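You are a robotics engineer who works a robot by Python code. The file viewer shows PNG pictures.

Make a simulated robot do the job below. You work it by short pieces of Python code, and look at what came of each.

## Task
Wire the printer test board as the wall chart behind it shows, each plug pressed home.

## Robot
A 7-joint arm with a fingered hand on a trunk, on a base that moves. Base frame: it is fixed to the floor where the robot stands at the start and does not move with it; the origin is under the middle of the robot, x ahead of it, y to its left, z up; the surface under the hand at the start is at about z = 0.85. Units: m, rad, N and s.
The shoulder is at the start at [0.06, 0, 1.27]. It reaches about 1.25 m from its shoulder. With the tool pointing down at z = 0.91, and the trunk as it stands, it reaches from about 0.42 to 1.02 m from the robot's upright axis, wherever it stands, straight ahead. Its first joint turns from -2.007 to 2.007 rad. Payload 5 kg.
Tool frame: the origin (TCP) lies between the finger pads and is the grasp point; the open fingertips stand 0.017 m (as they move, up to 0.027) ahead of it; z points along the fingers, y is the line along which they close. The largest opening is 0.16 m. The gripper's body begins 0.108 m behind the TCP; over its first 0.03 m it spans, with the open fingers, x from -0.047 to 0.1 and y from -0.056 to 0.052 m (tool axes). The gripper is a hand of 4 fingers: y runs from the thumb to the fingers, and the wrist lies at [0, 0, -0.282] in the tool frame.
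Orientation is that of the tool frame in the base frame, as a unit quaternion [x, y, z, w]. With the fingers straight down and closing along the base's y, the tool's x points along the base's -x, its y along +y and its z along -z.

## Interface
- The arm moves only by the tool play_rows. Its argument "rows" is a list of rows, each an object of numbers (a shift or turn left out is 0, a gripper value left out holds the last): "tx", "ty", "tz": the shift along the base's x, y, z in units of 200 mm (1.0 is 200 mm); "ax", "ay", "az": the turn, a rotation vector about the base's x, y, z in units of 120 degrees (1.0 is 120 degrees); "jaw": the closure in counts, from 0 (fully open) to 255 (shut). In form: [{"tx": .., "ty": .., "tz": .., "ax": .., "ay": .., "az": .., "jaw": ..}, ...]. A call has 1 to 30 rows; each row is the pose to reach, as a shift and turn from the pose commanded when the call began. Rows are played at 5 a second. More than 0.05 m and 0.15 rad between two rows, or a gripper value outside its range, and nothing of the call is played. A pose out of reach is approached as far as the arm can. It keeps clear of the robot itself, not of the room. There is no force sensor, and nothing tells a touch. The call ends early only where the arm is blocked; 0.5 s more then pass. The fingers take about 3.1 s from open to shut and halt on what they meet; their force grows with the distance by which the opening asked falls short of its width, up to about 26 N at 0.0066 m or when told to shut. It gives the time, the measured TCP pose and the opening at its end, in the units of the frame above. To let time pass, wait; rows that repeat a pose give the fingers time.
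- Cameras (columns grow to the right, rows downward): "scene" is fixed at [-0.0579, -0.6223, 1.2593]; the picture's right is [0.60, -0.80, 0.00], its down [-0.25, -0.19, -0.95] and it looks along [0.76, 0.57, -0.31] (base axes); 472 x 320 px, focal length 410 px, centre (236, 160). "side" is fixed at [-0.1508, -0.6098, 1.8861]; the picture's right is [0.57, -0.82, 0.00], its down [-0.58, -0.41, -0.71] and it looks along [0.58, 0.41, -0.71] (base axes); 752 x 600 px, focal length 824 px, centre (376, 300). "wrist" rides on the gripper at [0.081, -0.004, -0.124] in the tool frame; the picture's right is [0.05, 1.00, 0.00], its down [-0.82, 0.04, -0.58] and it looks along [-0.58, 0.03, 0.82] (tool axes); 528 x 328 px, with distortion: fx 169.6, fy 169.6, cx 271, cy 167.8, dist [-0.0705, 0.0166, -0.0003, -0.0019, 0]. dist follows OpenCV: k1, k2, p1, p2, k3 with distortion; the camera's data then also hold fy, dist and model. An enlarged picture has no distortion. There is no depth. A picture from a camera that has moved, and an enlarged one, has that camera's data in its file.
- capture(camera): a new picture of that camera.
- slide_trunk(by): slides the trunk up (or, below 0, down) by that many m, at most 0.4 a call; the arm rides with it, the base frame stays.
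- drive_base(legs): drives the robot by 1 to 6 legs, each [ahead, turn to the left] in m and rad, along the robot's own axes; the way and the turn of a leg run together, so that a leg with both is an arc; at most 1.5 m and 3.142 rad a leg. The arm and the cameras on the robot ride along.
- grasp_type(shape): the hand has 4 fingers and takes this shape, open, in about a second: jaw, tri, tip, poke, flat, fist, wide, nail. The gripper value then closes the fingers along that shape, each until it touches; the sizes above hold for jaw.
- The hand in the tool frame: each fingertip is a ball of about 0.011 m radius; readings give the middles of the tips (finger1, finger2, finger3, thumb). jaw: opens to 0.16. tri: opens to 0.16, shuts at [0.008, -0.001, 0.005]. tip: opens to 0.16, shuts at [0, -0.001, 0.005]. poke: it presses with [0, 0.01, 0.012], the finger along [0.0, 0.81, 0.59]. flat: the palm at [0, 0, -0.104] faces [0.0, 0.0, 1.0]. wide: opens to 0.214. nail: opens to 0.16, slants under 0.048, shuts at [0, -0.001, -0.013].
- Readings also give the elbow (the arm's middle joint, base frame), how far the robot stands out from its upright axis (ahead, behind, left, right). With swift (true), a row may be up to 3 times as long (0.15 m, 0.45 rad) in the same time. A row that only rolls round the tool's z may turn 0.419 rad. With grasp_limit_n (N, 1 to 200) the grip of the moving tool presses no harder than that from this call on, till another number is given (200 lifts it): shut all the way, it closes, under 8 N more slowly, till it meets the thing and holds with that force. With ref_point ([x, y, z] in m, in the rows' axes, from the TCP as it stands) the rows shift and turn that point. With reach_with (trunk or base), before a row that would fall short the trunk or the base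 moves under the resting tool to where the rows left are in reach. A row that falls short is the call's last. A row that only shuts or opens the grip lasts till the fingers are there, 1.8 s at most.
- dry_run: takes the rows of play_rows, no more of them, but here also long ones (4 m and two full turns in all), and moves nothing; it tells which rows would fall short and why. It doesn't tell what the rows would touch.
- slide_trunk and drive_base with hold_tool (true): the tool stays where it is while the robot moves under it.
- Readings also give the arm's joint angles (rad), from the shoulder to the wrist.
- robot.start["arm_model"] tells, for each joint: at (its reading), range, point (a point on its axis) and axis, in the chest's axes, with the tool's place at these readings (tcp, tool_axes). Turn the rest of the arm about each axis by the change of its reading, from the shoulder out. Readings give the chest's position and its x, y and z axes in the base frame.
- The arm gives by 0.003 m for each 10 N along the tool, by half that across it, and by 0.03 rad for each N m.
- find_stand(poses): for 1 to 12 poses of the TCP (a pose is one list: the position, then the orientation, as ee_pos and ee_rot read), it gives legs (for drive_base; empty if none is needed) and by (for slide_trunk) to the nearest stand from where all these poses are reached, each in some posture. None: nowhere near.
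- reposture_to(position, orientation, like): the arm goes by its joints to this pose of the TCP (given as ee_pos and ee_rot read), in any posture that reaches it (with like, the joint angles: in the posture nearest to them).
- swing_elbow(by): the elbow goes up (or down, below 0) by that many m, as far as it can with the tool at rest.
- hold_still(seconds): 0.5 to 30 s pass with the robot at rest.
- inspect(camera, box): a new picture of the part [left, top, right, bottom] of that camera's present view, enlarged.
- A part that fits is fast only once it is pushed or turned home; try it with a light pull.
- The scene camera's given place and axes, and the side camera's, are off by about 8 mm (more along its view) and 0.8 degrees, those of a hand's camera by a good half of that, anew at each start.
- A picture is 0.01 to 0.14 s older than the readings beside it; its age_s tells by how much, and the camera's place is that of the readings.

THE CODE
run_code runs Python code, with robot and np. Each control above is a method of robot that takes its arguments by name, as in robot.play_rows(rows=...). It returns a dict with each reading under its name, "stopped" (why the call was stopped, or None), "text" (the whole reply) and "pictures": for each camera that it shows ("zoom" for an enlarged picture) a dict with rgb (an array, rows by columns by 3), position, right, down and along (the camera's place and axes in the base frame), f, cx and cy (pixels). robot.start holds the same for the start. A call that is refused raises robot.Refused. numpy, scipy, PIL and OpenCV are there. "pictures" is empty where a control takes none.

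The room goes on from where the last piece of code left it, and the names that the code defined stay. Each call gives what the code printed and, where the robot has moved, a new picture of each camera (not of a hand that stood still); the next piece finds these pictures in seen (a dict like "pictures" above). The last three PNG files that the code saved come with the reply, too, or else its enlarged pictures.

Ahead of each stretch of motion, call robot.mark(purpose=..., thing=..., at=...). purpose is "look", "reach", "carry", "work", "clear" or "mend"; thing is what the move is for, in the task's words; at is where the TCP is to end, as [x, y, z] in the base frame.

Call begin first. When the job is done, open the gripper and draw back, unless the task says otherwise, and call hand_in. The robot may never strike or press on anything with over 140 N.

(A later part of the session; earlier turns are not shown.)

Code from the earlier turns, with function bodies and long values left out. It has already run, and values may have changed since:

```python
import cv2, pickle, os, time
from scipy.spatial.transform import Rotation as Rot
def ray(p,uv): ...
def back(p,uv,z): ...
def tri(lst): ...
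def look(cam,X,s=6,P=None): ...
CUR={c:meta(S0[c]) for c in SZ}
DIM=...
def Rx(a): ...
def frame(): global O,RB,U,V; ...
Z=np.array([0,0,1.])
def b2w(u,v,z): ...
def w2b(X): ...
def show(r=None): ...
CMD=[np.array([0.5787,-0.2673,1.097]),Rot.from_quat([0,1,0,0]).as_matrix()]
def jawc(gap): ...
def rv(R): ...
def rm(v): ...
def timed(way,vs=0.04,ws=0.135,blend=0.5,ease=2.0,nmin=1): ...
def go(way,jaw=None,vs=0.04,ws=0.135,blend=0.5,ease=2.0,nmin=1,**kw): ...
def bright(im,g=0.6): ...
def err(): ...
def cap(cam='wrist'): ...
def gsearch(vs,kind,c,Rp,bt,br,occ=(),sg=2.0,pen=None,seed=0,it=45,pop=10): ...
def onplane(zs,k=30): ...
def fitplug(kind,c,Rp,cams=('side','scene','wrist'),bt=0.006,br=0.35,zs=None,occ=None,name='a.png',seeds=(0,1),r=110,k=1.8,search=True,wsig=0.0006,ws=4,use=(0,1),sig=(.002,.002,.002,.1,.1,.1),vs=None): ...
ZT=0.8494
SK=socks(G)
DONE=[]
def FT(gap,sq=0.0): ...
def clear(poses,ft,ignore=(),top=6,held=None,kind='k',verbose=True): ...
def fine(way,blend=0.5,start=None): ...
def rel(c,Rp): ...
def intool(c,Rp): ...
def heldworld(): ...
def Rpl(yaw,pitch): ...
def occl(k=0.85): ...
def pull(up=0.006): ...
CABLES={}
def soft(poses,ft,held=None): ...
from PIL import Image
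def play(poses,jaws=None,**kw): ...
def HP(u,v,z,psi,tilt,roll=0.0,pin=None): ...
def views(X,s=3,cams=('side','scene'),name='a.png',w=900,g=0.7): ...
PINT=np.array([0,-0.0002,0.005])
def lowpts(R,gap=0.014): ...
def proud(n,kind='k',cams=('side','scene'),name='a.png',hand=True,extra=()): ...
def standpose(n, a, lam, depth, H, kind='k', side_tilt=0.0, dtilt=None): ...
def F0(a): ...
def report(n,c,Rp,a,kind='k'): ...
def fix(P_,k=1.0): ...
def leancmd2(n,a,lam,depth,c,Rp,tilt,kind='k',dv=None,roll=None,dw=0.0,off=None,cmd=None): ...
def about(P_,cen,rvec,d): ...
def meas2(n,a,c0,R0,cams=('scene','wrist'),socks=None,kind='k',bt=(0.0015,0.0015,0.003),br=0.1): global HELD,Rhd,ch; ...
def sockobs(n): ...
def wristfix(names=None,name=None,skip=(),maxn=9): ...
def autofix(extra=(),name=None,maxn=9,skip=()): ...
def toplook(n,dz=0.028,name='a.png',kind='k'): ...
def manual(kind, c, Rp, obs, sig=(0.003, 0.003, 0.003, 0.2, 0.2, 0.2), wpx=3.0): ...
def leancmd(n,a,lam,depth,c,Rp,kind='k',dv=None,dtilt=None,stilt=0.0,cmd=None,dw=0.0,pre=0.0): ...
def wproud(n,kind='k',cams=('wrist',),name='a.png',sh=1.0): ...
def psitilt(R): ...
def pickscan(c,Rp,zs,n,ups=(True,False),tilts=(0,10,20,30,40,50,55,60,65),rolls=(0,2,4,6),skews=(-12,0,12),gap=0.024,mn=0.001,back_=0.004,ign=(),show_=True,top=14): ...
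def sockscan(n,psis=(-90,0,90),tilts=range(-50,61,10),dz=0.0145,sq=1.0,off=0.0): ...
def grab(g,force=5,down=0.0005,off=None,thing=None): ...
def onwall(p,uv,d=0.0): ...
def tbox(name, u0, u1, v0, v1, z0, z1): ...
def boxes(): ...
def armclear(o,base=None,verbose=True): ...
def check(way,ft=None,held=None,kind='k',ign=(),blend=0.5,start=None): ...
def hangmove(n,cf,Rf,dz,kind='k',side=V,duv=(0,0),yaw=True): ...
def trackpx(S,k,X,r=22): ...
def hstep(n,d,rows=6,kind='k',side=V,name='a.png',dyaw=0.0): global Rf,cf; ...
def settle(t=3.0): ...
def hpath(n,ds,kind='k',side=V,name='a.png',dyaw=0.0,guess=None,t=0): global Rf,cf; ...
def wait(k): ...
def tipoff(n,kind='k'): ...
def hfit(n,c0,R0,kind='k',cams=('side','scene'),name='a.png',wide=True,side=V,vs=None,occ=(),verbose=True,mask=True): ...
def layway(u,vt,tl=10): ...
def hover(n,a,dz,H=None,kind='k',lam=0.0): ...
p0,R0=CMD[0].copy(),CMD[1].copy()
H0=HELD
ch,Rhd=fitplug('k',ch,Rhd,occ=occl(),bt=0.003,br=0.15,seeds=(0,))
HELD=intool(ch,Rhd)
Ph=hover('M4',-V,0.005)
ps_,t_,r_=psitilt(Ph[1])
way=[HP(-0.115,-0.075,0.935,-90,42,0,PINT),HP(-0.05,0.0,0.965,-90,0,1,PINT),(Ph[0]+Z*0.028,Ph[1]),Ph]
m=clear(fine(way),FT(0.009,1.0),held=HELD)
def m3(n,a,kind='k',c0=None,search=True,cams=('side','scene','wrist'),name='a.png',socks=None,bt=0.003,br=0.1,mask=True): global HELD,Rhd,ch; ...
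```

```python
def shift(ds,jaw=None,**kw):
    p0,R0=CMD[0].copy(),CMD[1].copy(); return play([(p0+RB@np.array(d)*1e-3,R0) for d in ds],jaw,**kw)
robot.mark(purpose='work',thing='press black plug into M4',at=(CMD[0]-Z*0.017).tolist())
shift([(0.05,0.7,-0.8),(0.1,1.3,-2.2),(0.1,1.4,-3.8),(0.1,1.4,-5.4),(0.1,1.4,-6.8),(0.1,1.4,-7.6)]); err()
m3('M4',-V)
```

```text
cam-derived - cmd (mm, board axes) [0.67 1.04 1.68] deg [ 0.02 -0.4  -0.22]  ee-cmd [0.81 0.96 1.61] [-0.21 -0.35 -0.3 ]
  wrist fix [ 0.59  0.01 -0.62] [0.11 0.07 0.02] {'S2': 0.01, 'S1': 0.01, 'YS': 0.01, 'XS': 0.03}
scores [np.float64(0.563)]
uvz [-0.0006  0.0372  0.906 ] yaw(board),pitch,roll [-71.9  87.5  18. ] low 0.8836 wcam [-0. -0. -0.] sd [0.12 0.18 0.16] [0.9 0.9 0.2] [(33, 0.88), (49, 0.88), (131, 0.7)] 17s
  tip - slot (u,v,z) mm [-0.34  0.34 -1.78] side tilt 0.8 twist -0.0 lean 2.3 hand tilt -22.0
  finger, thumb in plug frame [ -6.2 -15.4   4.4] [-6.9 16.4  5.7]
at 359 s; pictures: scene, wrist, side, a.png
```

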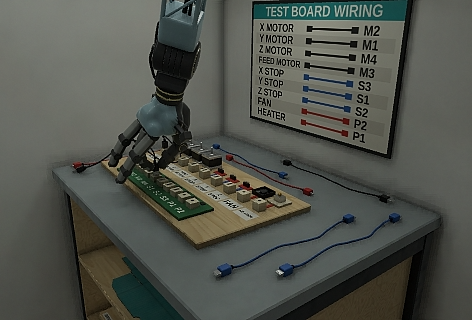

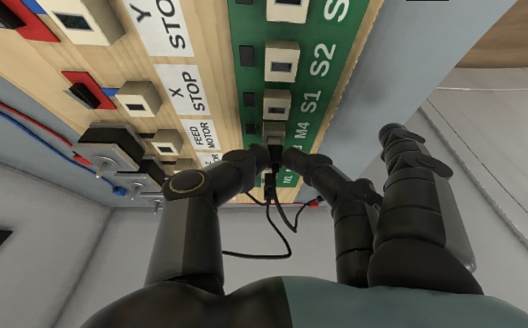

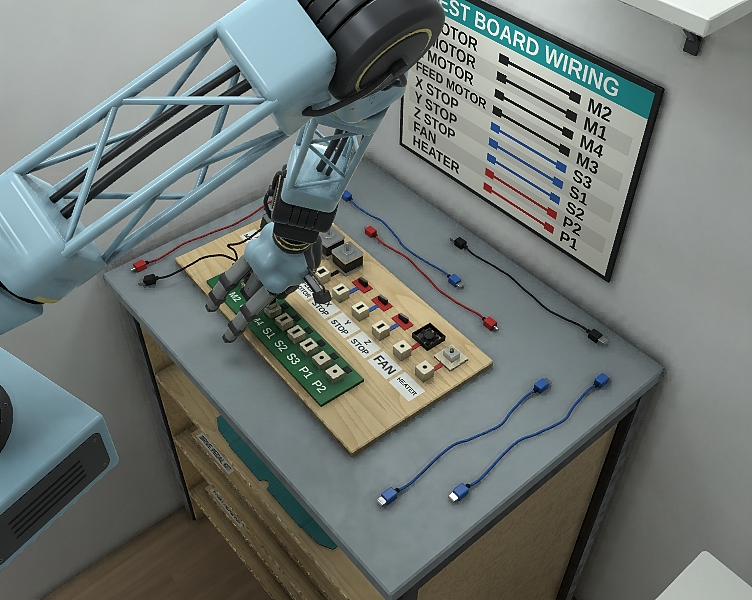

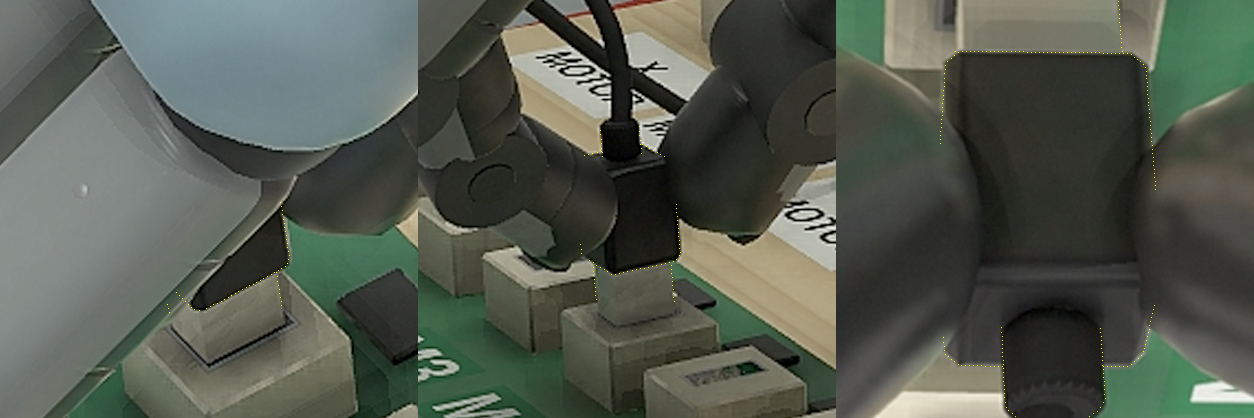

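```python
shift([(0,-0.3,0),(0.1,-0.5,-1.2),(0.2,-0.6,-3),(0.2,-0.6,-5),(0.2,-0.6,-6.5)],255,grasp_limit_n=18); err()
m3('M4',-V)
```

```text
cam-derived - cmd (mm, board axes) [-0.3   0.87  3.59] deg [-0.04 -0.24 -0.21]  ee-cmd [ 1.2  -0.67  2.61] [-0.1  -0.42 -0.25]
  wrist fix [-0.45 -0.96  0.35] [ 0.04  0.04 -0.06] {'S2': 0.02, 'S1': 0.01, 'YS': 0.0, 'XS': 0.01}
scores [np.float64(0.49)]
uvz [-0.0005  0.0367  0.901 ] yaw(board),pitch,roll [-85.   87.    5.1] low 0.8786 wcam [-0. -0. -0.] sd [0.12 0.18 0.17] [1.  1.1 0.3] [(27, 0.85), (41, 0.88), (122, 0.63)] 12s
  tip - slot (u,v,z) mm [-0.35 -0.36 -6.77] side tilt 0.3 twist 0.0 lean 3.0 hand tilt -22.0
  finger, thumb in plug frame [ -5.2 -15.3   4.3] [-6.2 16.5  5.5]
at 360 s; pictures: scene, wrist, side, a.png
```

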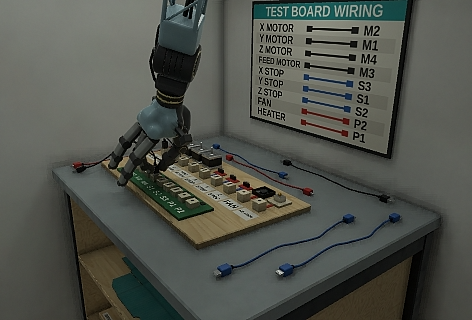

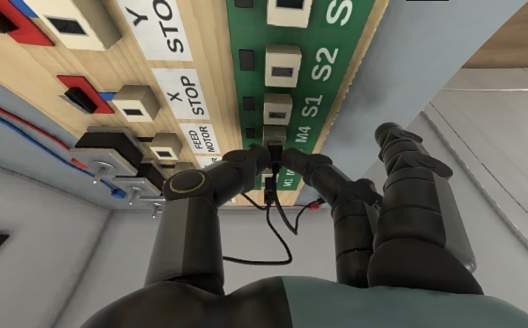

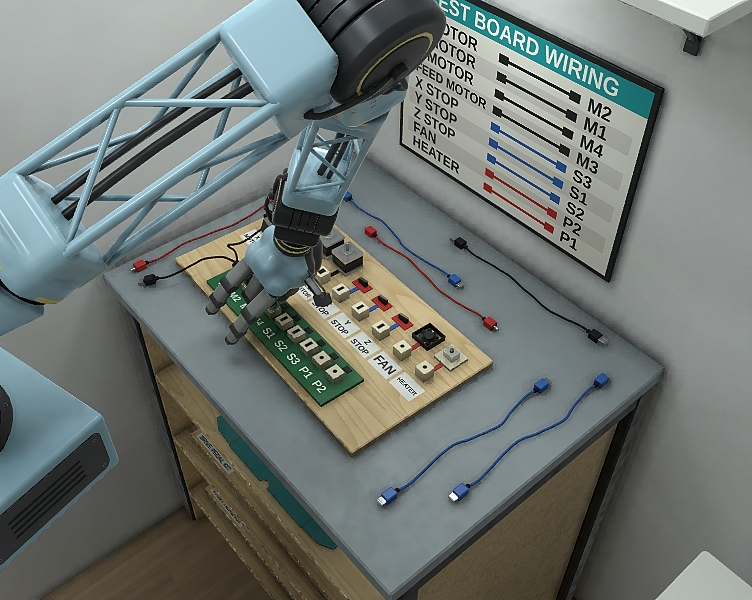

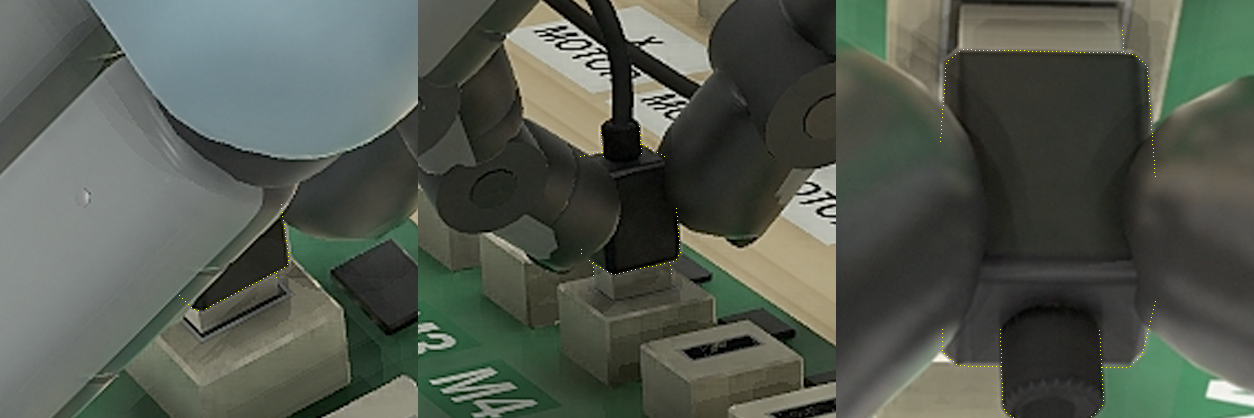

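```python
shift([(0,-0.5,-0.8),(0,-0.9,-2.6),(0,-1.0,-4.8),(0,-1.0,-6.8),(0,-1.0,-7.8)],255,grasp_limit_n=20); err()
m3('M4',-V)
```

```text
cam-derived - cmd (mm, board axes) [-0.56  1.21  3.87] deg [ 0.06 -0.38 -0.27]  ee-cmd [ 1.01 -1.09  4.91] [ 0.13 -0.29 -0.32]
  wrist fix [-0.66 -0.15 -0.79] [ 0.07  0.05 -0.02] {'S2': 0.02, 'S1': 0.02, 'YS': 0.01, 'XS': 0.03}
scores [np.float64(0.382)]
uvz [-0.0003  0.0357  0.8951] yaw(board),pitch,roll [-61.6  88.8  29.7] low 0.8728 wcam [-0.  0.  0.] sd [0.15 0.25 0.19] [1.3 1.3 0.4] [(7, 0.86), (21, 0.95), (82, 0.61)] 11s
  tip - slot (u,v,z) mm [ -0.05  -0.6  -12.72] side tilt 0.6 twist 1.3 lean 1.0 hand tilt -22.0
  finger, thumb in plug frame [ -5.  -15.4   4.6] [-5.9 16.5  5.2]
at 362 s; pictures: scene, wrist, side, a.png
```

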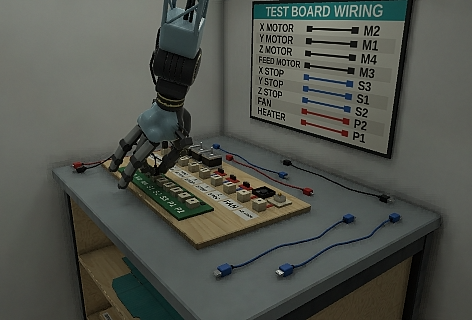

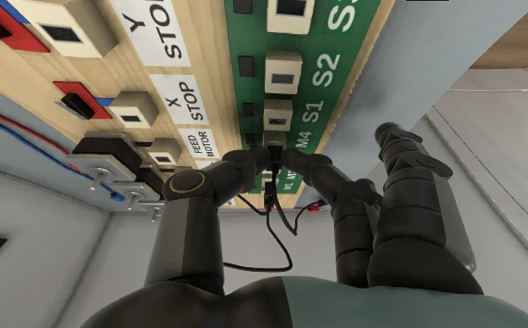

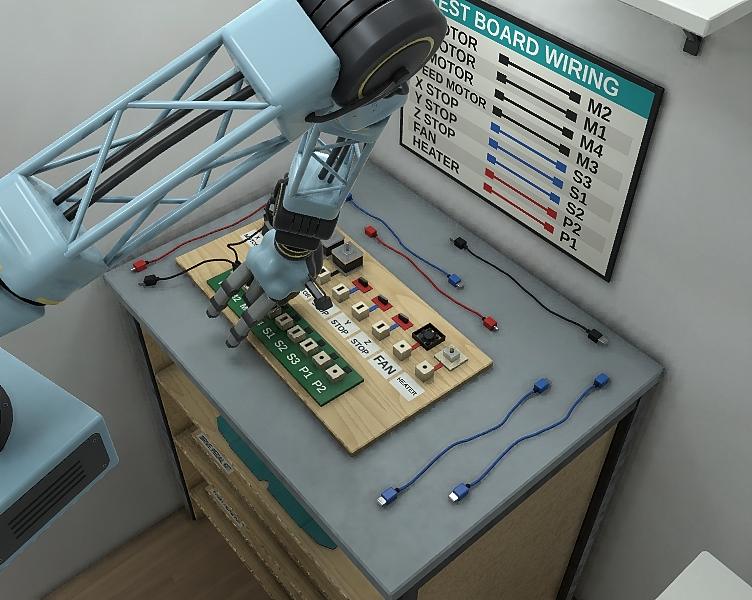

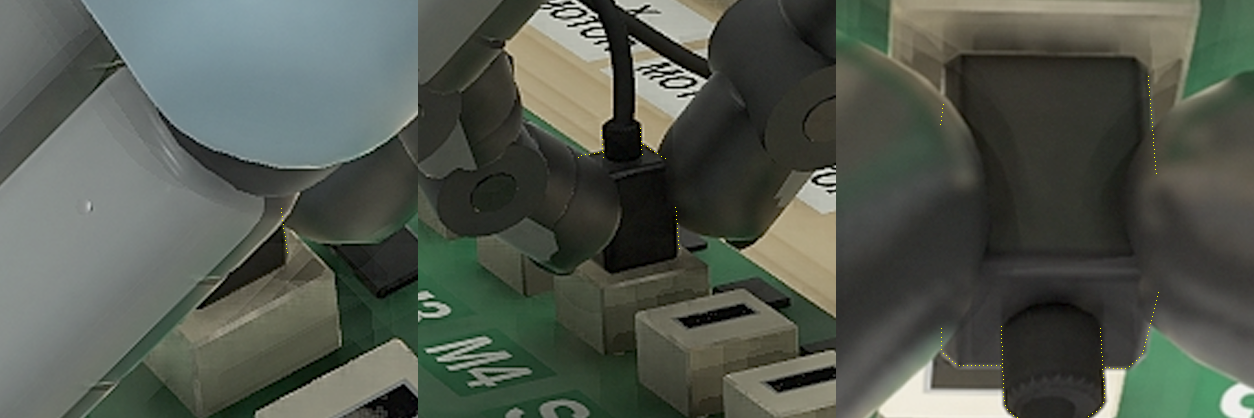

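```python
robot.mark(purpose='work',thing='light pull on black plug in M4',at=(CMD[0]+Z*0.007).tolist())
pull(0.0072); err(); proud('M4',cams=('side','scene','wrist'),name='b.png')
X,_=tri([(CUR['side'],(151,281)),(CUR['scene'],(80,168))]); X=back(CUR['side'],(151,281),ZT+0.007); print(w2b(X))
def findlying(X,kind,yaw,zs=ZT,cams=('side','scene'),name='a.png',rolls=(0,90),bt=0.006,by=0.5):
    occ=occl(); vs=[look(cm,X,6 if cm!='wrist' else 4) for cm in cams]; res=[]
    for ro in rolls:
        res.append(gsearch(vs,kind,X,Rpl(yaw,0)@Rx(np.radians(ro)),(bt,bt,0.002),(0.8,by if ro else 0.25,0.25 if ro else by),occ,pen=onplane(zs),it=35)); print('  roll0',ro,'score %.3f'%res[-1][2],Rot.from_matrix(RB.T@res[-1][1]).as_euler('ZYX',degrees=True).round(1))
    c,R,_=max(res,key=lambda x:x[2]); return fitplug(kind,c,R,vs=vs,search=False,occ=occ,name=name,r=110,k=2.4,use=(0,1,2))
c,Rp=findlying(X,'k',110)
```

```text
cam-derived - cmd (mm, board axes) [-0.35  1.88 -0.3 ] deg [-0.07 -0.3  -0.21]  ee-cmd [ 0.77 -0.32  0.31] [-0.19 -0.36 -0.23]
  M4 proud 1.3 mm off [-0.4  0.1] [0.  0.4 0.3] [(25, 0.32), (36, 0.47), (127, 0.71)] all [(np.float64(0.2), 110), (np.float64(1.3), 115), (np.float64(3.1), 56), (np.float64(5.7), 43)]
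[-0.1221  0.2488  0.8564]
  roll0 0 score 0.470 [138.5  14.9  -0.9]
  roll0 90 score 0.331 [138.    5.5 100.5]
uvz [-0.1233  0.2475  0.8602] yaw(board),pitch,roll [138.8  18.7  -2.5] low 0.8496 wcam [0. 0. 0.] sd [0.16 0.24 0.21] [1.3 0.7 1. ] [(115, 0.77), (69, 0.83)] 1s
at 363 s; pictures: scene, wrist, side, b.png, a.png
```

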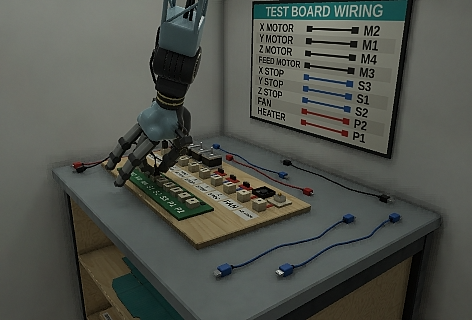

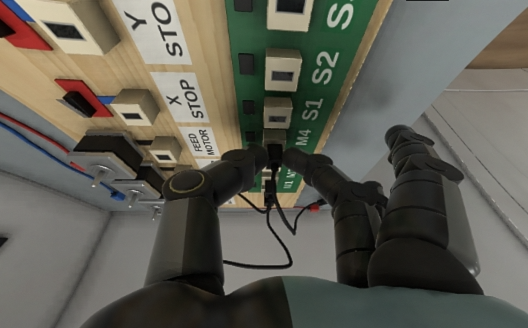

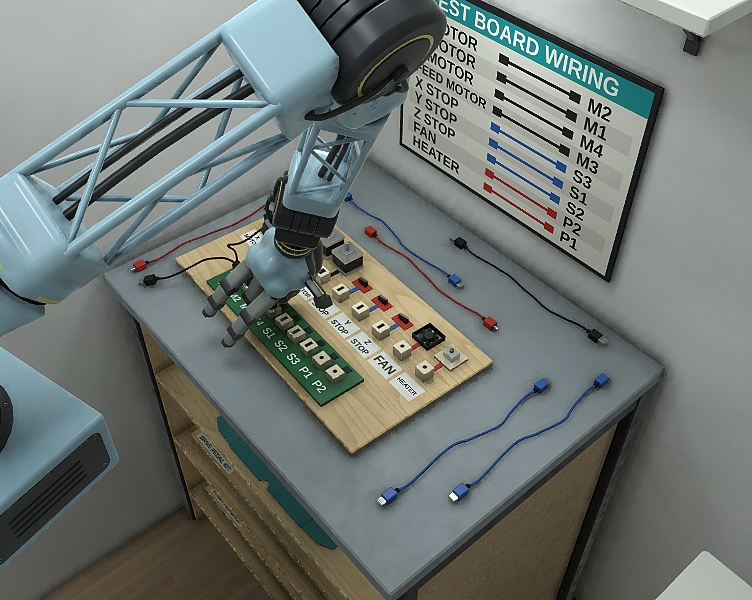

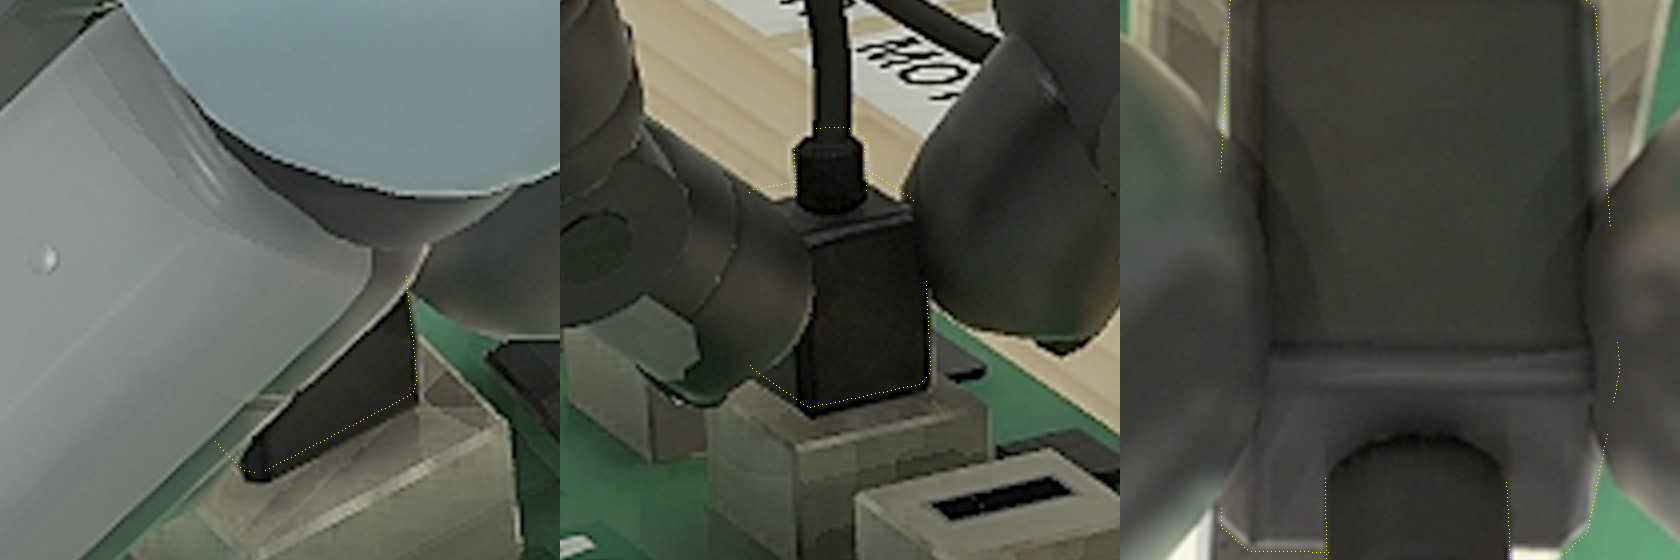

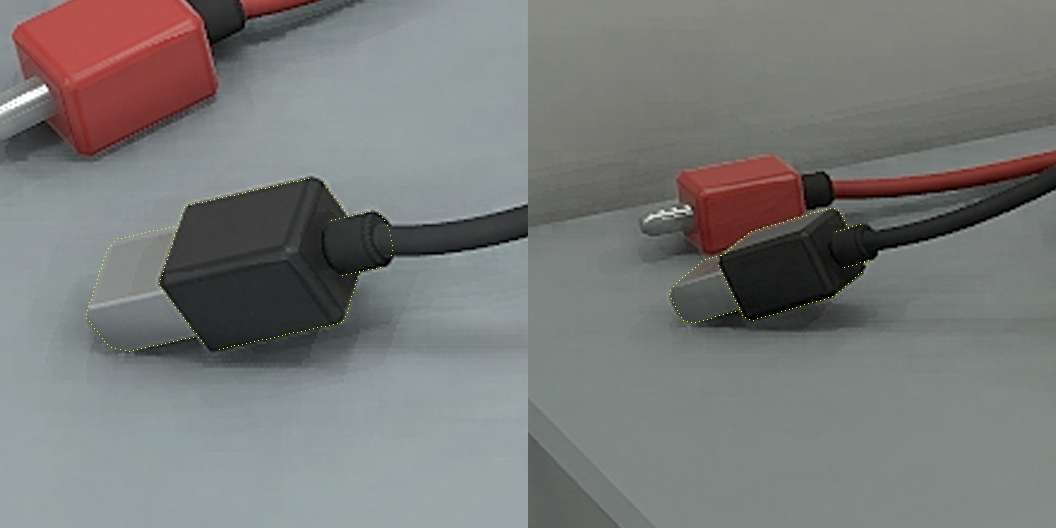

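```python
DONE.append('M4'); p0,R0=CMD[0].copy(),CMD[1].copy()
way=[(p0+Z*0.025-V*0.010,R0),HP(-0.02,0.0,0.985,-85,-22,2,PINT),HP(-0.06,0.02,1.04,-75,-22,2,PINT)]
print(check(way,FT(0.025),ign=[('thumb','plugM4'),('finger','plugM4')]))
robot.mark(purpose='clear',thing='black plug in M4',at=way[-1][0].tolist())
play([(p0,R0)]+timed([(p0,R0)]+way,0.035,0.12,ease=2.5),jawc(0.025),grasp_limit_n=20)
proud('M4',name=None); c,Rp=findlying(c,'k',135,rolls=(0,))
views(b2w(-0.03,0.14,0.91),3,('side','scene'),name='b.png',w=800)
```

```text
clearance mm: thumb/stubM4 9.1@0, finger/stubM4 10.8@0, thumb/sockM4 14.2@0, fingernail/sockM4 16.0@0, finger/sockM4 16.4@0, thumbnail/sockM4 19.1@0 of 27
  cables: []
  sim end [ 0.79  0.91  0.94  2.2   2.4  -0.46  0.66] err 0.0000 margin j4 0.37 maxstep 0.04 elbow Vt -0.18..-0.13
  arm clearance mm: fore/shelf 168@0, wristj/board 262@0, wristj/table 278@0 of 8
  dry 4 rows: every row is in reach
(0.0091, 0.1676, True)
  M4 proud -0.1 mm off [-0.2  0.2] [-0.3 -0.4 -0. ] [(81, 0.98), (55, 1.0)] all [(np.float64(-0.1), 134), (np.float64(-0.1), 134), (np.float64(-0.0), 128), (np.float64(4.9), 57)]
  roll0 0 score 0.486 [147.1  15.   -6.4]
uvz [-0.1233  0.2474  0.8604] yaw(board),pitch,roll [140.4  18.1  -2.9] low 0.8499 wcam [0. 0. 0.] sd [0.17 0.26 0.21] [1.4 0.8 1.2] [(93, 0.73), (71, 0.86)] 1s
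at 366 s; pictures: scene, wrist, side, a.png, b.png
```

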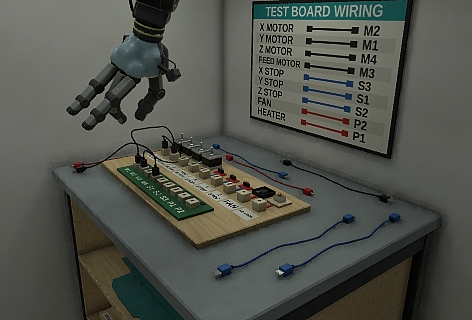

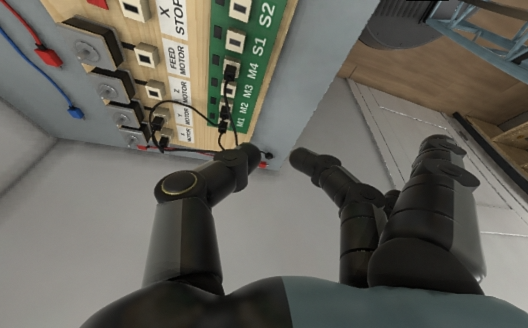

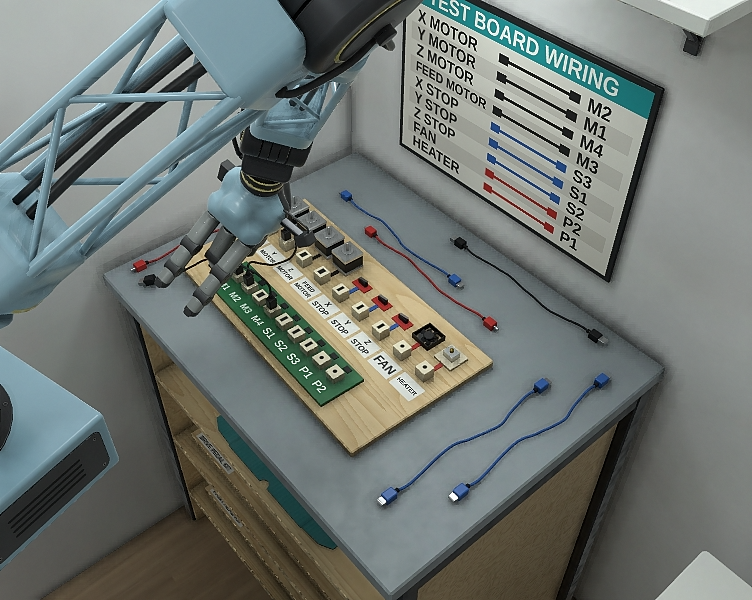

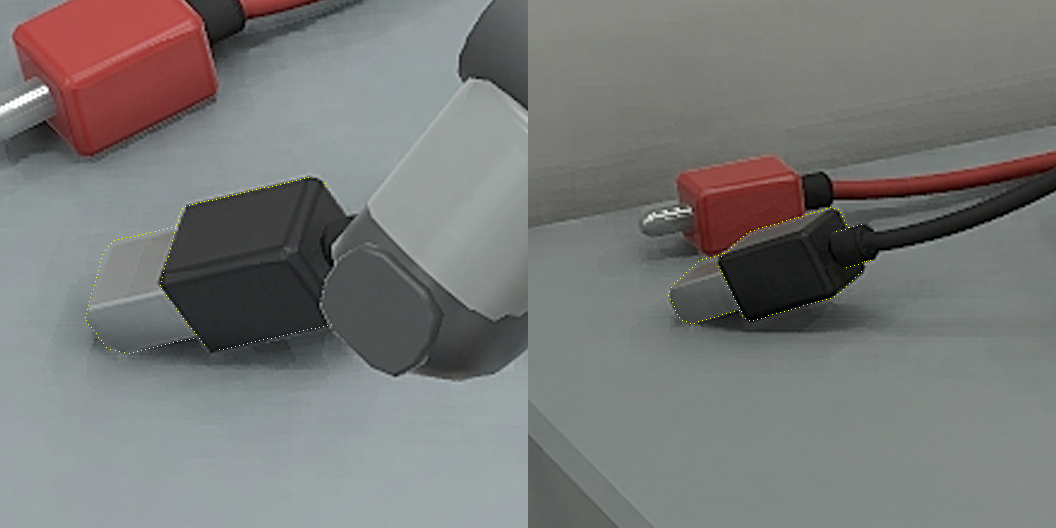

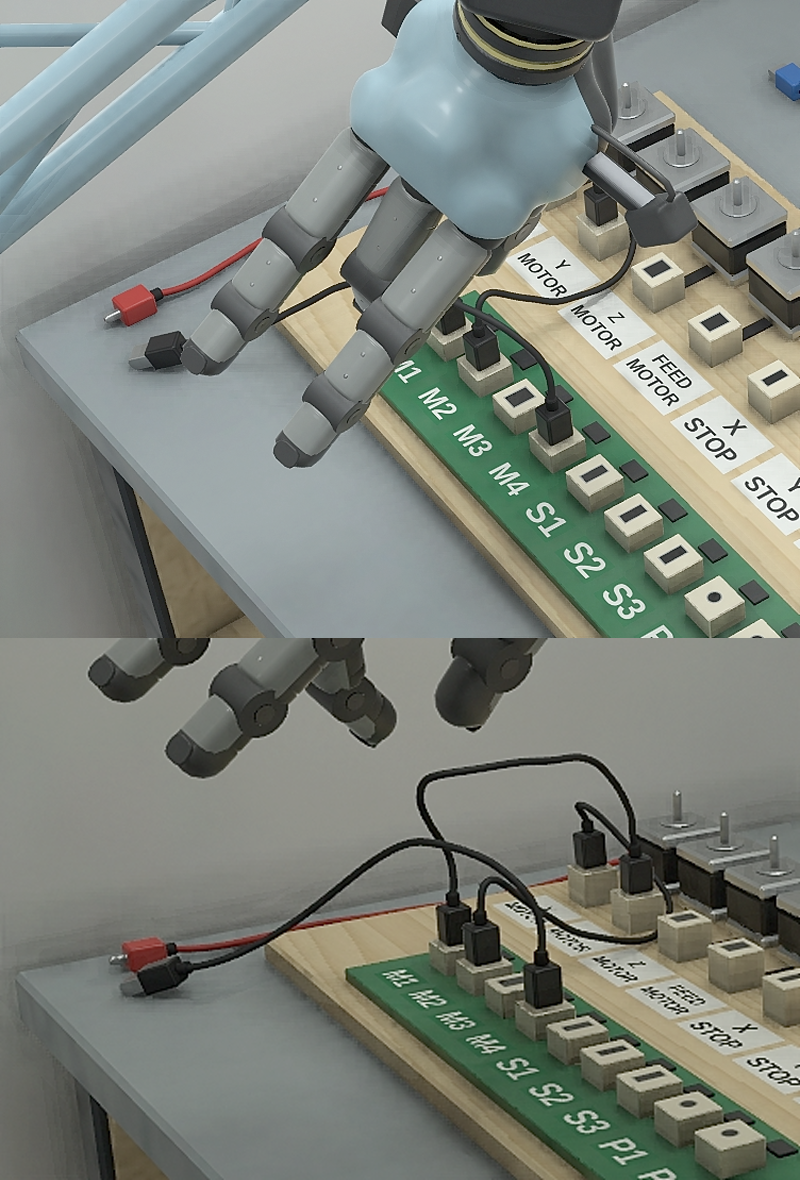

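```python
def gpose2(c,Rp,thp,up,zs,back_=0.005,skew=0.0,roll=0.0,dn=0.0,face=2,verbose=True,clr=0.0):
    # pinch on the plug's axis (raised along its top normal only as far as the surface demands); thp = angle plug axis out of tool xy-plane
    a=Rp[:,0]; n=Rp[:,face]*np.sign(Rp[:,face]@Z if abs(Rp[:,face]@Z)>0.05 else 1); t=np.radians(thp)
    z=a*np.sin(t)-n*np.cos(t); x=(a*np.cos(t)+n*np.sin(t))*(1 if up else -1); R=np.c_[x,np.cross(z,x),z]
    R=rm(Z*np.radians(skew))@R; yh=R[:,1].copy(); yh[2]=0; yh/=np.linalg.norm(yh); R=rm(np.cross(yh,Z)*np.radians(roll))@R
    lo=lowpts(R); lo2=lowpts(R,0.026); zmin=zs+clr-min(lo['finger'],lo['thumb'],lo2['finger'],lo2['thumb'])
    q=c-a*back_+n*dn; up_=max(0,(zmin-q[2])/max(n[2],0.2)); q=q+n*up_
    if verbose: print('  pinch %.1f over surface, %.1f off axis'%((q[2]-zs)*1e3,(up_+dn)*1e3),'psi,tilt,roll',np.round(psitilt(R),1))
    return q-R@PINT,R
c=b2w(-0.1233,0.2475,0.8602); Rp=Rpl(139.5,18.4)@Rx(np.radians(-2.7))
for thp in (45,50,55,60,65):
    for sk in (0,-8,-15):
        print(thp,sk,end=''); g=gpose2(c,Rp,thp,False,ZT,skew=sk); clear([g],FT(0.026),ignore=[('thumb','table'),('finger','table')],top=4)
for psi in(-90,90):
  for t in (25,30,35,40):
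    for dz in (0.016,0.022):
        R=HP(0,0,0,psi,t,0,PINT)[1]; print(psi,t,dz,end=''); clear([(SK['ZM']+Z*dz-R@PINT,R)],FT(0.009,1.0),top=4,ignore=[('finger','sockZM'),('thumb','sockZM')])
```

```text
45 0  pinch 16.7 over surface, 4.6 off axis psi,tilt,roll [-39.6 -26.6  -2.6]
  clearance mm: idle/table 3.5@0, camera/stubM1 11.1@0, thumbnail/lyingR2a 12.0@0, thumb/lyingR2a 14.2@0 of 1
45 -8  pinch 16.7 over surface, 4.6 off axis psi,tilt,roll [-47.6 -26.6  -2.6]
  clearance mm: idle/table 8.1@0, thumbnail/lyingR2a 14.0@0, camera/stubM1 16.5@0, thumb/lyingR2a 16.7@0 of 1
45 -15  pinch 16.7 over surface, 4.6 off axis psi,tilt,roll [-54.6 -26.6  -2.6]
  clearance mm: thumbDIP/board 15.5@0, thumbnail/lyingR2a 16.3@0, idle/table 16.7@0, thumb/lyingR2a 19.1@0 of 1
50 0  pinch 16.6 over surface, 4.4 off axis psi,tilt,roll [-39.6 -31.5  -2.6]
  clearance mm: camera/stubM1 -3.3@0, idle/table 0.3@0, thumbnail/lyingR2a 11.7@0, thumb/lyingR2a 14.2@0 of 1
50 -8  pinch 16.6 over surface, 4.4 off axis psi,tilt,roll [-47.6 -31.5  -2.6]
  clearance mm: camera/stubM1 4.0@0, idle/table 5.6@0, camera/stubM2 13.3@0, thumbnail/lyingR2a 13.6@0 of 1
50 -15  pinch 16.6 over surface, 4.4 off axis psi,tilt,roll [-54.6 -31.5  -2.6]
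  clearance mm: idle/table 13.6@0, thumbDIP/board 14.1@0, thumbnail/lyingR2a 15.8@0, idleDIP/table 15.9@0 of 1
55 0  pinch 16.3 over surface, 4.1 off axis psi,tilt,roll [-39.6 -36.5  -2.6]
  clearance mm: camera/stubM1 -17.4@0, idle/table -3.0@0, camera/plugM1 2.6@0, idleDIP/table 11.3@0 of 1
55 -8  pinch 16.3 over surface, 4.1 off axis psi,tilt,roll [-47.6 -36.5  -2.6]
  clearance mm: camera/stubM1 -4.0@0, camera/stubM2 3.3@0, idle/table 3.4@0, camera/plugM1 4.7@0 of 1
55 -15  pinch 16.3 over surface, 4.1 off axis psi,tilt,roll [-54.6 -36.5  -2.6]
  clearance mm: camera/stubM2 8.0@0, idle/table 10.6@0, idleDIP/table 11.5@0, camera/plugM2 12.1@0 of 1
60 0  pinch 15.9 over surface, 3.7 off axis psi,tilt,roll [-39.6 -41.5  -2.6]
  clearance mm: camera/stubM1 -18.9@0, camera/plugM1 -11.6@0, idle/table -6.5@0, idleDIP/table 6.8@0 of 1
60 -8  pinch 15.9 over surface, 3.7 off axis psi,tilt,roll [-47.6 -41.5  -2.6]
  clearance mm: camera/plugM1 -6.7@0, camera/stubM1 -4.3@0, camera/plugM2 -4.3@0, camera/stubM2 -1.5@0 of 1
60 -15  pinch 15.9 over surface, 3.7 off axis psi,tilt,roll [-54.6 -41.5  -2.6]
  clearance mm: camera/plugM2 0.9@0, camera/stubM2 3.7@0, idleDIP/table 6.9@0, idle/table 7.4@0 of 1
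65 0  pinch 15.4 over surface, 3.2 off axis psi,tilt,roll [-39.6 -46.5  -2.6]
  clearance mm: camera/plugM1 -19.9@0, camera/stubM1 -12.3@0, idle/table -9.9@0, camera/sockM1 -6.2@0 of 1
65 -8  pinch 15.4 over surface, 3.2 off axis psi,tilt,roll [-47.6 -46.5  -2.6]
  clearance mm: camera/plugM2 -9.6@0, camera/plugM1 -8.2@0, camera/sockM2 -4.9@0, camera/sockM1 -4.2@0 of 1
65 -15  pinch 15.4 over surface, 3.2 off axis psi,tilt,roll [-54.6 -46.5  -2.6]
  clearance mm: camera/plugM2 -3.7@0, camera/sockM2 -1.3@0, camera/stubM2 1.6@0, idleDIP/table 2.2@0 of 1
-90 25 0.016  clearance mm: idle/sockM1 -0.3@0, idle/plugM1 2.6@0, thumb/motorZM 4.0@0, thumbDIP/motorZM 4.5@0 of 1
-90 25 0.022  clearance mm: idle/plugM1 2.6@0, idle/sockM1 3.3@0, thumb/motorZM 7.3@0, thumbDIP/motorZM 9.0@0 of 1
-90 30 0.016  clearance mm: idle/sockM1 -1.0@0, idle/plugM1 2.6@0, idle/icM1 3.1@0, thumb/motorZM 3.8@0 of 1
-90 30 0.022  clearance mm: idle/sockM1 1.6@0, idle/plugM1 2.6@0, thumb/motorZM 7.1@0, thumbDIP/motorZM 7.9@0 of 1
-90 35 0.016  clearance mm: idle/sockM1 -1.1@0, idle/icM1 0.9@0, idle/plugM1 2.6@0, thumbDIP/motorZM 2.6@0 of 1
-90 35 0.022  clearance mm: idle/sockM1 0.4@0, idle/plugM1 2.6@0, thumb/motorZM 6.9@0, idle/icM1 6.9@0 of 1
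-90 40 0.016  clearance mm: wrist/leftwall -9.6@0, idle/sockM1 -1.1@0, idle/icM1 -1.0@0, thumbDIP/motorZM 1.1@0 of 1
-90 40 0.022  clearance mm: wrist/leftwall -9.6@0, idle/sockM1 -0.5@0, idle/plugM1 2.6@0, idle/icM1 4.9@0 of 1
90 25 0.016  clearance mm: idleDIP/motorFM -3.1@0, idle/motorFM -2.3@0, fingerDIP/motorZM -0.8@0, finger/motorZM 0.4@0 of 1
90 25 0.022  clearance mm: idle/motorFM 1.8@0, idleDIP/motorFM 2.6@0, fingerDIP/motorZM 3.2@0, idle/motorZM 5.4@0 of 1
90 30 0.016  clearance mm: idleDIP/motorFM -6.0@0, idle/motorFM -3.7@0, fingerDIP/motorZM -0.8@0, finger/motorZM 0.2@0 of 1
90 30 0.022  clearance mm: idleDIP/motorFM -0.6@0, idle/motorFM -0.3@0, fingerDIP/motorZM 2.4@0, idle/shaftFM 4.5@0 of 1
90 35 0.016  clearance mm: idleDIP/motorFM -8.4@0, idle/motorFM -4.0@0, idlePIP/shaftFM -3.4@0, fingerDIP/motorZM -1.7@0 of 1
90 35 0.022  clearance mm: idleDIP/motorFM -3.7@0, idle/motorFM -2.4@0, idle/shaftFM 1.2@0, fingerDIP/motorZM 1.6@0 of 1
90 40 0.016  clearance mm: idleDIP/motorFM -9.3@0, idlePIP/shaftFM -7.6@0, idle/motorFM -7.4@0, idle/shaftFM -4.8@0 of 1
90 40 0.022  clearance mm: idleDIP/motorFM -6.6@0, idle/motorFM -3.7@0, idlePIP/shaftFM -2.5@0, idle/shaftFM -0.9@0 of 1
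at 366 s; pictures: none, as the robot has not moved
```

```python
Za=look('side',b2w(-0.03,0.14,0.91),3); Zb=look('scene',b2w(-0.03,0.14,0.91),3); cap(); Zc=look('wrist',b2w(-0.03,0.14,0.93),3)
Image.fromarray(np.vstack([cv2.resize(bright(z['rgb'],0.7),(944,int(944*z['rgb'].shape[0]/z['rgb'].shape[1]))) for z in (Zb,Zc)])).save('a.png'); print(Zb['rgb'].shape,Zc['rgb'].shape)
```

```text
(320, 472, 3) (328, 528, 3)
at 366 s; pictures: a.png
```

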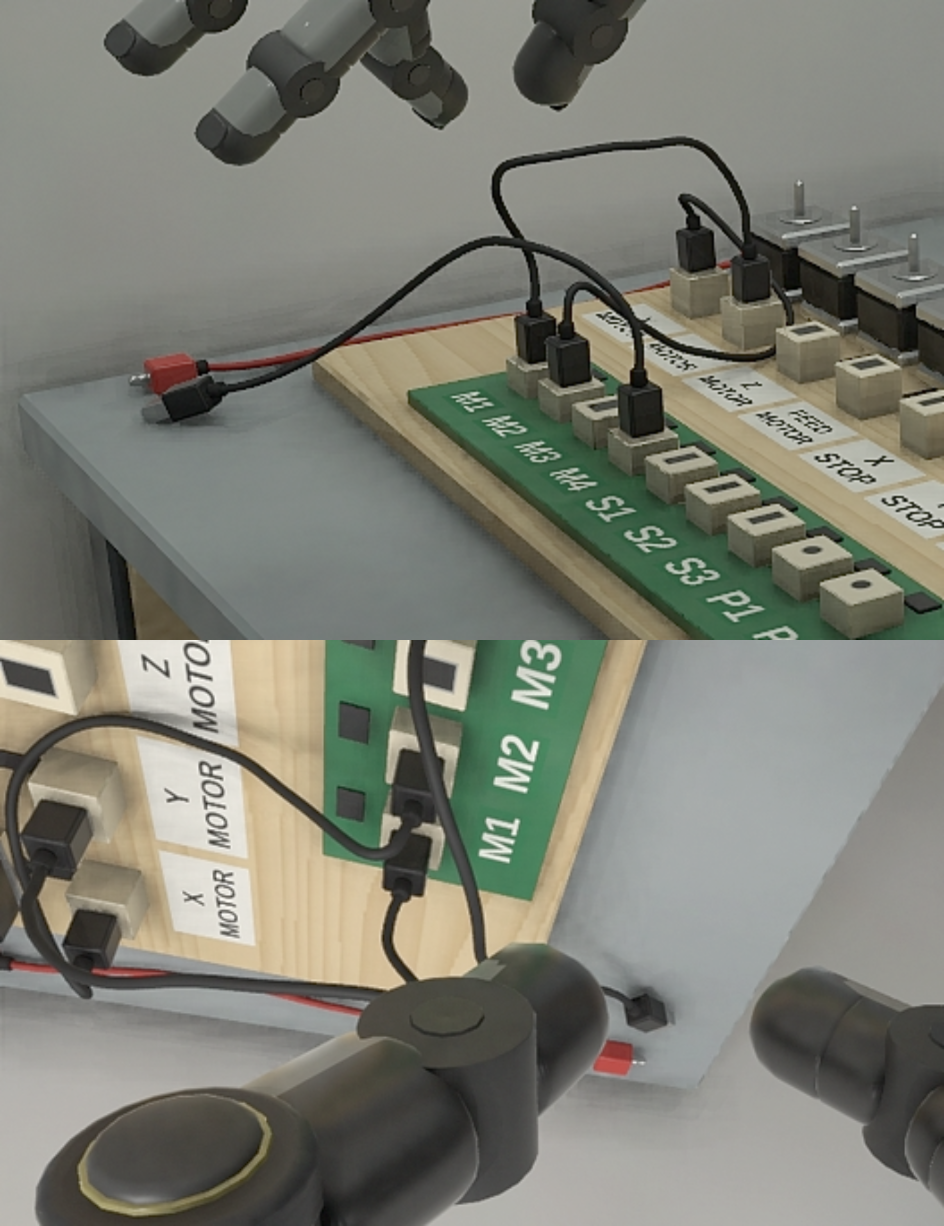

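```python
def dens(P,m):
    P=np.array(P,float); c_=np.r_[0,np.cumsum(np.linalg.norm(np.diff(P,axis=0),axis=1))]; q=np.linspace(0,c_[-1],m); return np.c_[[np.interp(q,c_,P[:,i]) for i in range(P.shape[1])]].T
A_=np.array([(640,372),(637,325),(610,280),(560,250),(495,242),(440,268),(370,318),(310,356),(255,378),(222,388)])/2
B_=(np.array([(418,645),(420,720),(445,820),(470,890),(482,960)])-[0,640])/1.788
pts=[]
for b in B_:
    X,e=min((tri([(Zb,a),(Zc,b)]) for a in dens(A_,200)),key=lambda x:x[1][0]); pts.append(X); print(w2b(X),np.round(e,4))
tail=c-Rp[:,0]*0.016
mid=[]
for f,a in zip((0.25,0.5,0.75),[A_[6],A_[7],A_[8]]):
    o_,d_=ray(Zb,a); q=pts[-1]+(tail-pts[-1])*f; t_=(q-o_)@d_/(d_@d_); mid.append(o_+d_*t_); print(w2b(mid[-1]))
CABLES['K3']=dens([SK['M4']+Z*0.026]+pts+mid+[tail],60)[:-4]
for thp in (45,50,55):
    for sk in (0,-5): print(thp,sk,end=''); g=gpose2(c,Rp,thp,False,ZT,skew=sk); soft([g],FT(0.026))
```

```text
[0.0009 0.0378 0.9301] [0.0001 0.0001]
[-0.0026  0.0487  0.9435] [0. 0.]
[-0.0123  0.069   0.9537] [0. 0.]
[-0.0223  0.0924  0.954 ] [0.0002 0.0002]
[-0.0312  0.1406  0.9385] [0. 0.]
[-0.0656  0.166   0.9103]
[-0.086   0.1892  0.8901]
[-0.1037  0.2139  0.876 ]
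45 0  pinch 16.7 over surface, 4.6 off axis psi,tilt,roll [-39.6 -26.6  -2.6]
  cables: ['K3 camera 7@0']
45 -5  pinch 16.7 over surface, 4.6 off axis psi,tilt,roll [-44.6 -26.6  -2.6]
  cables: ['K3 camera -2@0']
50 0  pinch 16.6 over surface, 4.4 off axis psi,tilt,roll [-39.6 -31.5  -2.6]
  cables: ['K3 camera 6@0']
50 -5  pinch 16.6 over surface, 4.4 off axis psi,tilt,roll [-44.6 -31.5  -2.6]
  cables: ['K3 camera -5@0']
55 0  pinch 16.3 over surface, 4.1 off axis psi,tilt,roll [-39.6 -36.5  -2.6]
  cables: []
55 -5  pinch 16.3 over surface, 4.1 off axis psi,tilt,roll [-44.6 -36.5  -2.6]
  cables: ['K3 camera -1@0']
at 366 s; pictures: none, as the robot has not moved
```

```python
g=gpose2(c,Rp,53,False,ZT,back_=0.005,skew=-3.5,roll=2.0)
way=[HP(-0.105,0.15,1.025,-58,-28,1,PINT),(g[0]+Z*0.09,g[1]),(g[0]+Z*0.012,g[1])]
print(check(way,FT(0.026))); clear([g],FT(0.026)); clear([g],FT(0.009,0.9))
robot.mark(purpose='reach',thing='second plug of third black lead',at=g[0].tolist())
go(way,vs=0.032,ws=0.12,ease=2.5); show(); err()
c,Rp=fitplug('k',c,Rp,occ=occl(),bt=0.008,br=0.25,seeds=(0,),use=(0,1,2))
```

```text
pinch 15.6 over surface, 3.4 off axis psi,tilt,roll [-43.1 -34.6  -0.6]
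  clearance mm: camera/stubM1 -0.5@54, fingernail/table 12.0@54, thumbnail/table 13.3@54, idle/table 14.0@54, thumbnail/lyingR2a 15.0@54, finger/table 16.2@54 of 55
  cables: ['K3 camera 3@54']
  sim end [ 0.41  1.45  0.94  1.79  2.31 -0.59  0.27] err 0.0000 margin j4 0.38 maxstep 0.05 elbow Vt -0.17..-0.04
  arm clearance mm: elbow/shelf 114@13, wristj/leftwall 157@15, wristj/board 188@16 of 17
  dry 9 rows: every row is in reach
(-0.0005, 0.114, True)
  clearance mm: camera/stubM1 -12.0@0, fingernail/table 0.0@0, thumbnail/table 1.3@0, idle/table 2.2@0, finger/table 4.2@0, thumb/table 4.5@0 of 1
  clearance mm: camera/stubM1 -12.0@0, idle/table -10.9@0, fingernail/table 0.1@0, thumbnail/table 0.7@0, finger/table 4.3@0, thumb/table 4.4@0 of 1
t 369.1 stop None pos [0.5146, 0.3226, 0.881] rot [0.826, -0.482, -0.251, -0.153] gap 0.0243
 tips [[0.0301, 0.1249, -0.0147], [0.0001, 0.0234, 0.0065], [-0.0303, 0.1217, -0.0119], [-0.0001, -0.0251, 0.0053]]
 q [0.41, 1.443, 0.946, 1.794, 2.295, -0.592, 0.281] elbow [0.4627, -0.1674, 1.3885]
 cam-derived - cmd (mm, board axes) [ 0.88 -0.29  0.89] deg [-0.14 -0.42 -0.3 ]  ee-cmd [ 2.66 -0.89 -0.1 ] [-0.24 -0.34 -0.27]
scores [np.float64(0.334)]
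uvz [-0.1291  0.2534  0.856 ] yaw(board),pitch,roll [144.6  31.6   3.7] low 0.8416 wcam [-0.3  0.   0.1] sd [0.92 1.18 0.93] [1.  0.7 0.7] [(19, 0.32), (9, 0.33), (69, 0.84)] 9s
at 369 s; pictures: scene, wrist, side, a.png
```

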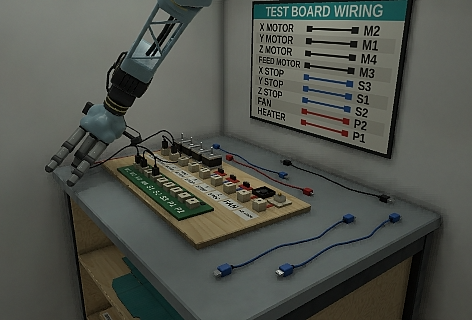

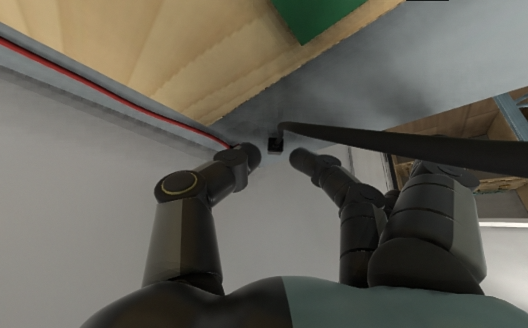

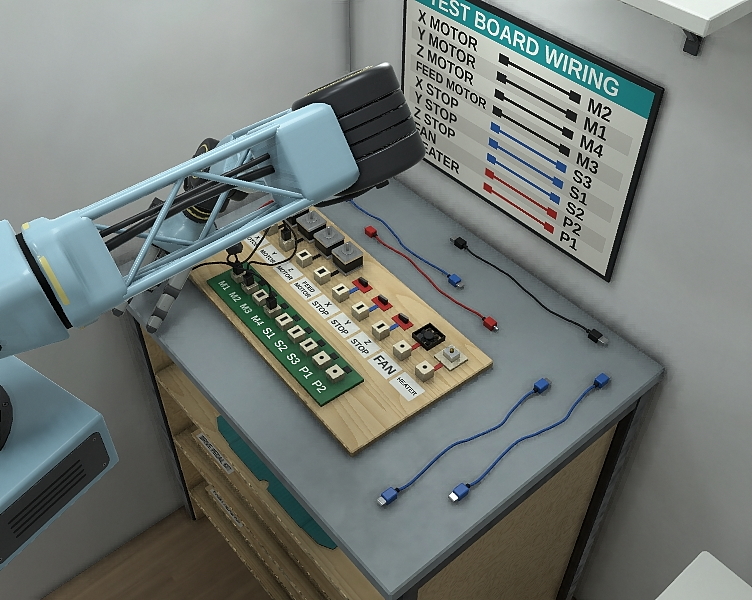

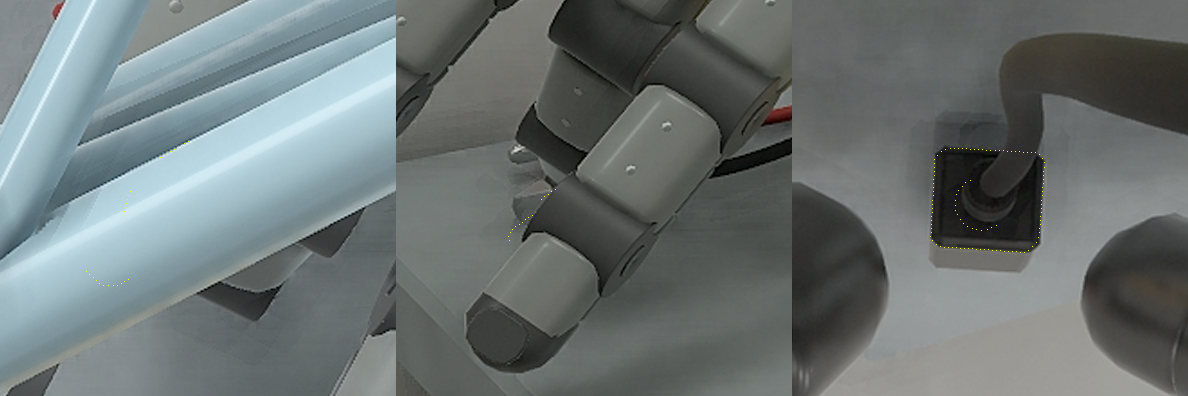

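```python
c=b2w(-0.1233,0.2475,0.8602); Rp=Rpl(139.5,18.4)@Rx(np.radians(-2.7))
c2,R2=fitplug('k',c,Rp,cams=('wrist',),search=False,occ=occl(),use=(0,1,2),sig=(.001,.001,.0003,.02,.02,.03),wsig=0.001,ws=6,r=150,k=2.2)
views(SK['M1']+Z*0.03,6,('scene',),name='b.png',w=700)
```

```text
uvz [-0.1238  0.2483  0.8601] yaw(board),pitch,roll [141.1  20.    0.3] low 0.8493 wcam [ 0.2  0.6 -1.2] sd [0.73 0.76 0.29] [0.6 0.4 0.7] [(144, 0.49)] 1s
at 369 s; pictures: a.png, b.png
```

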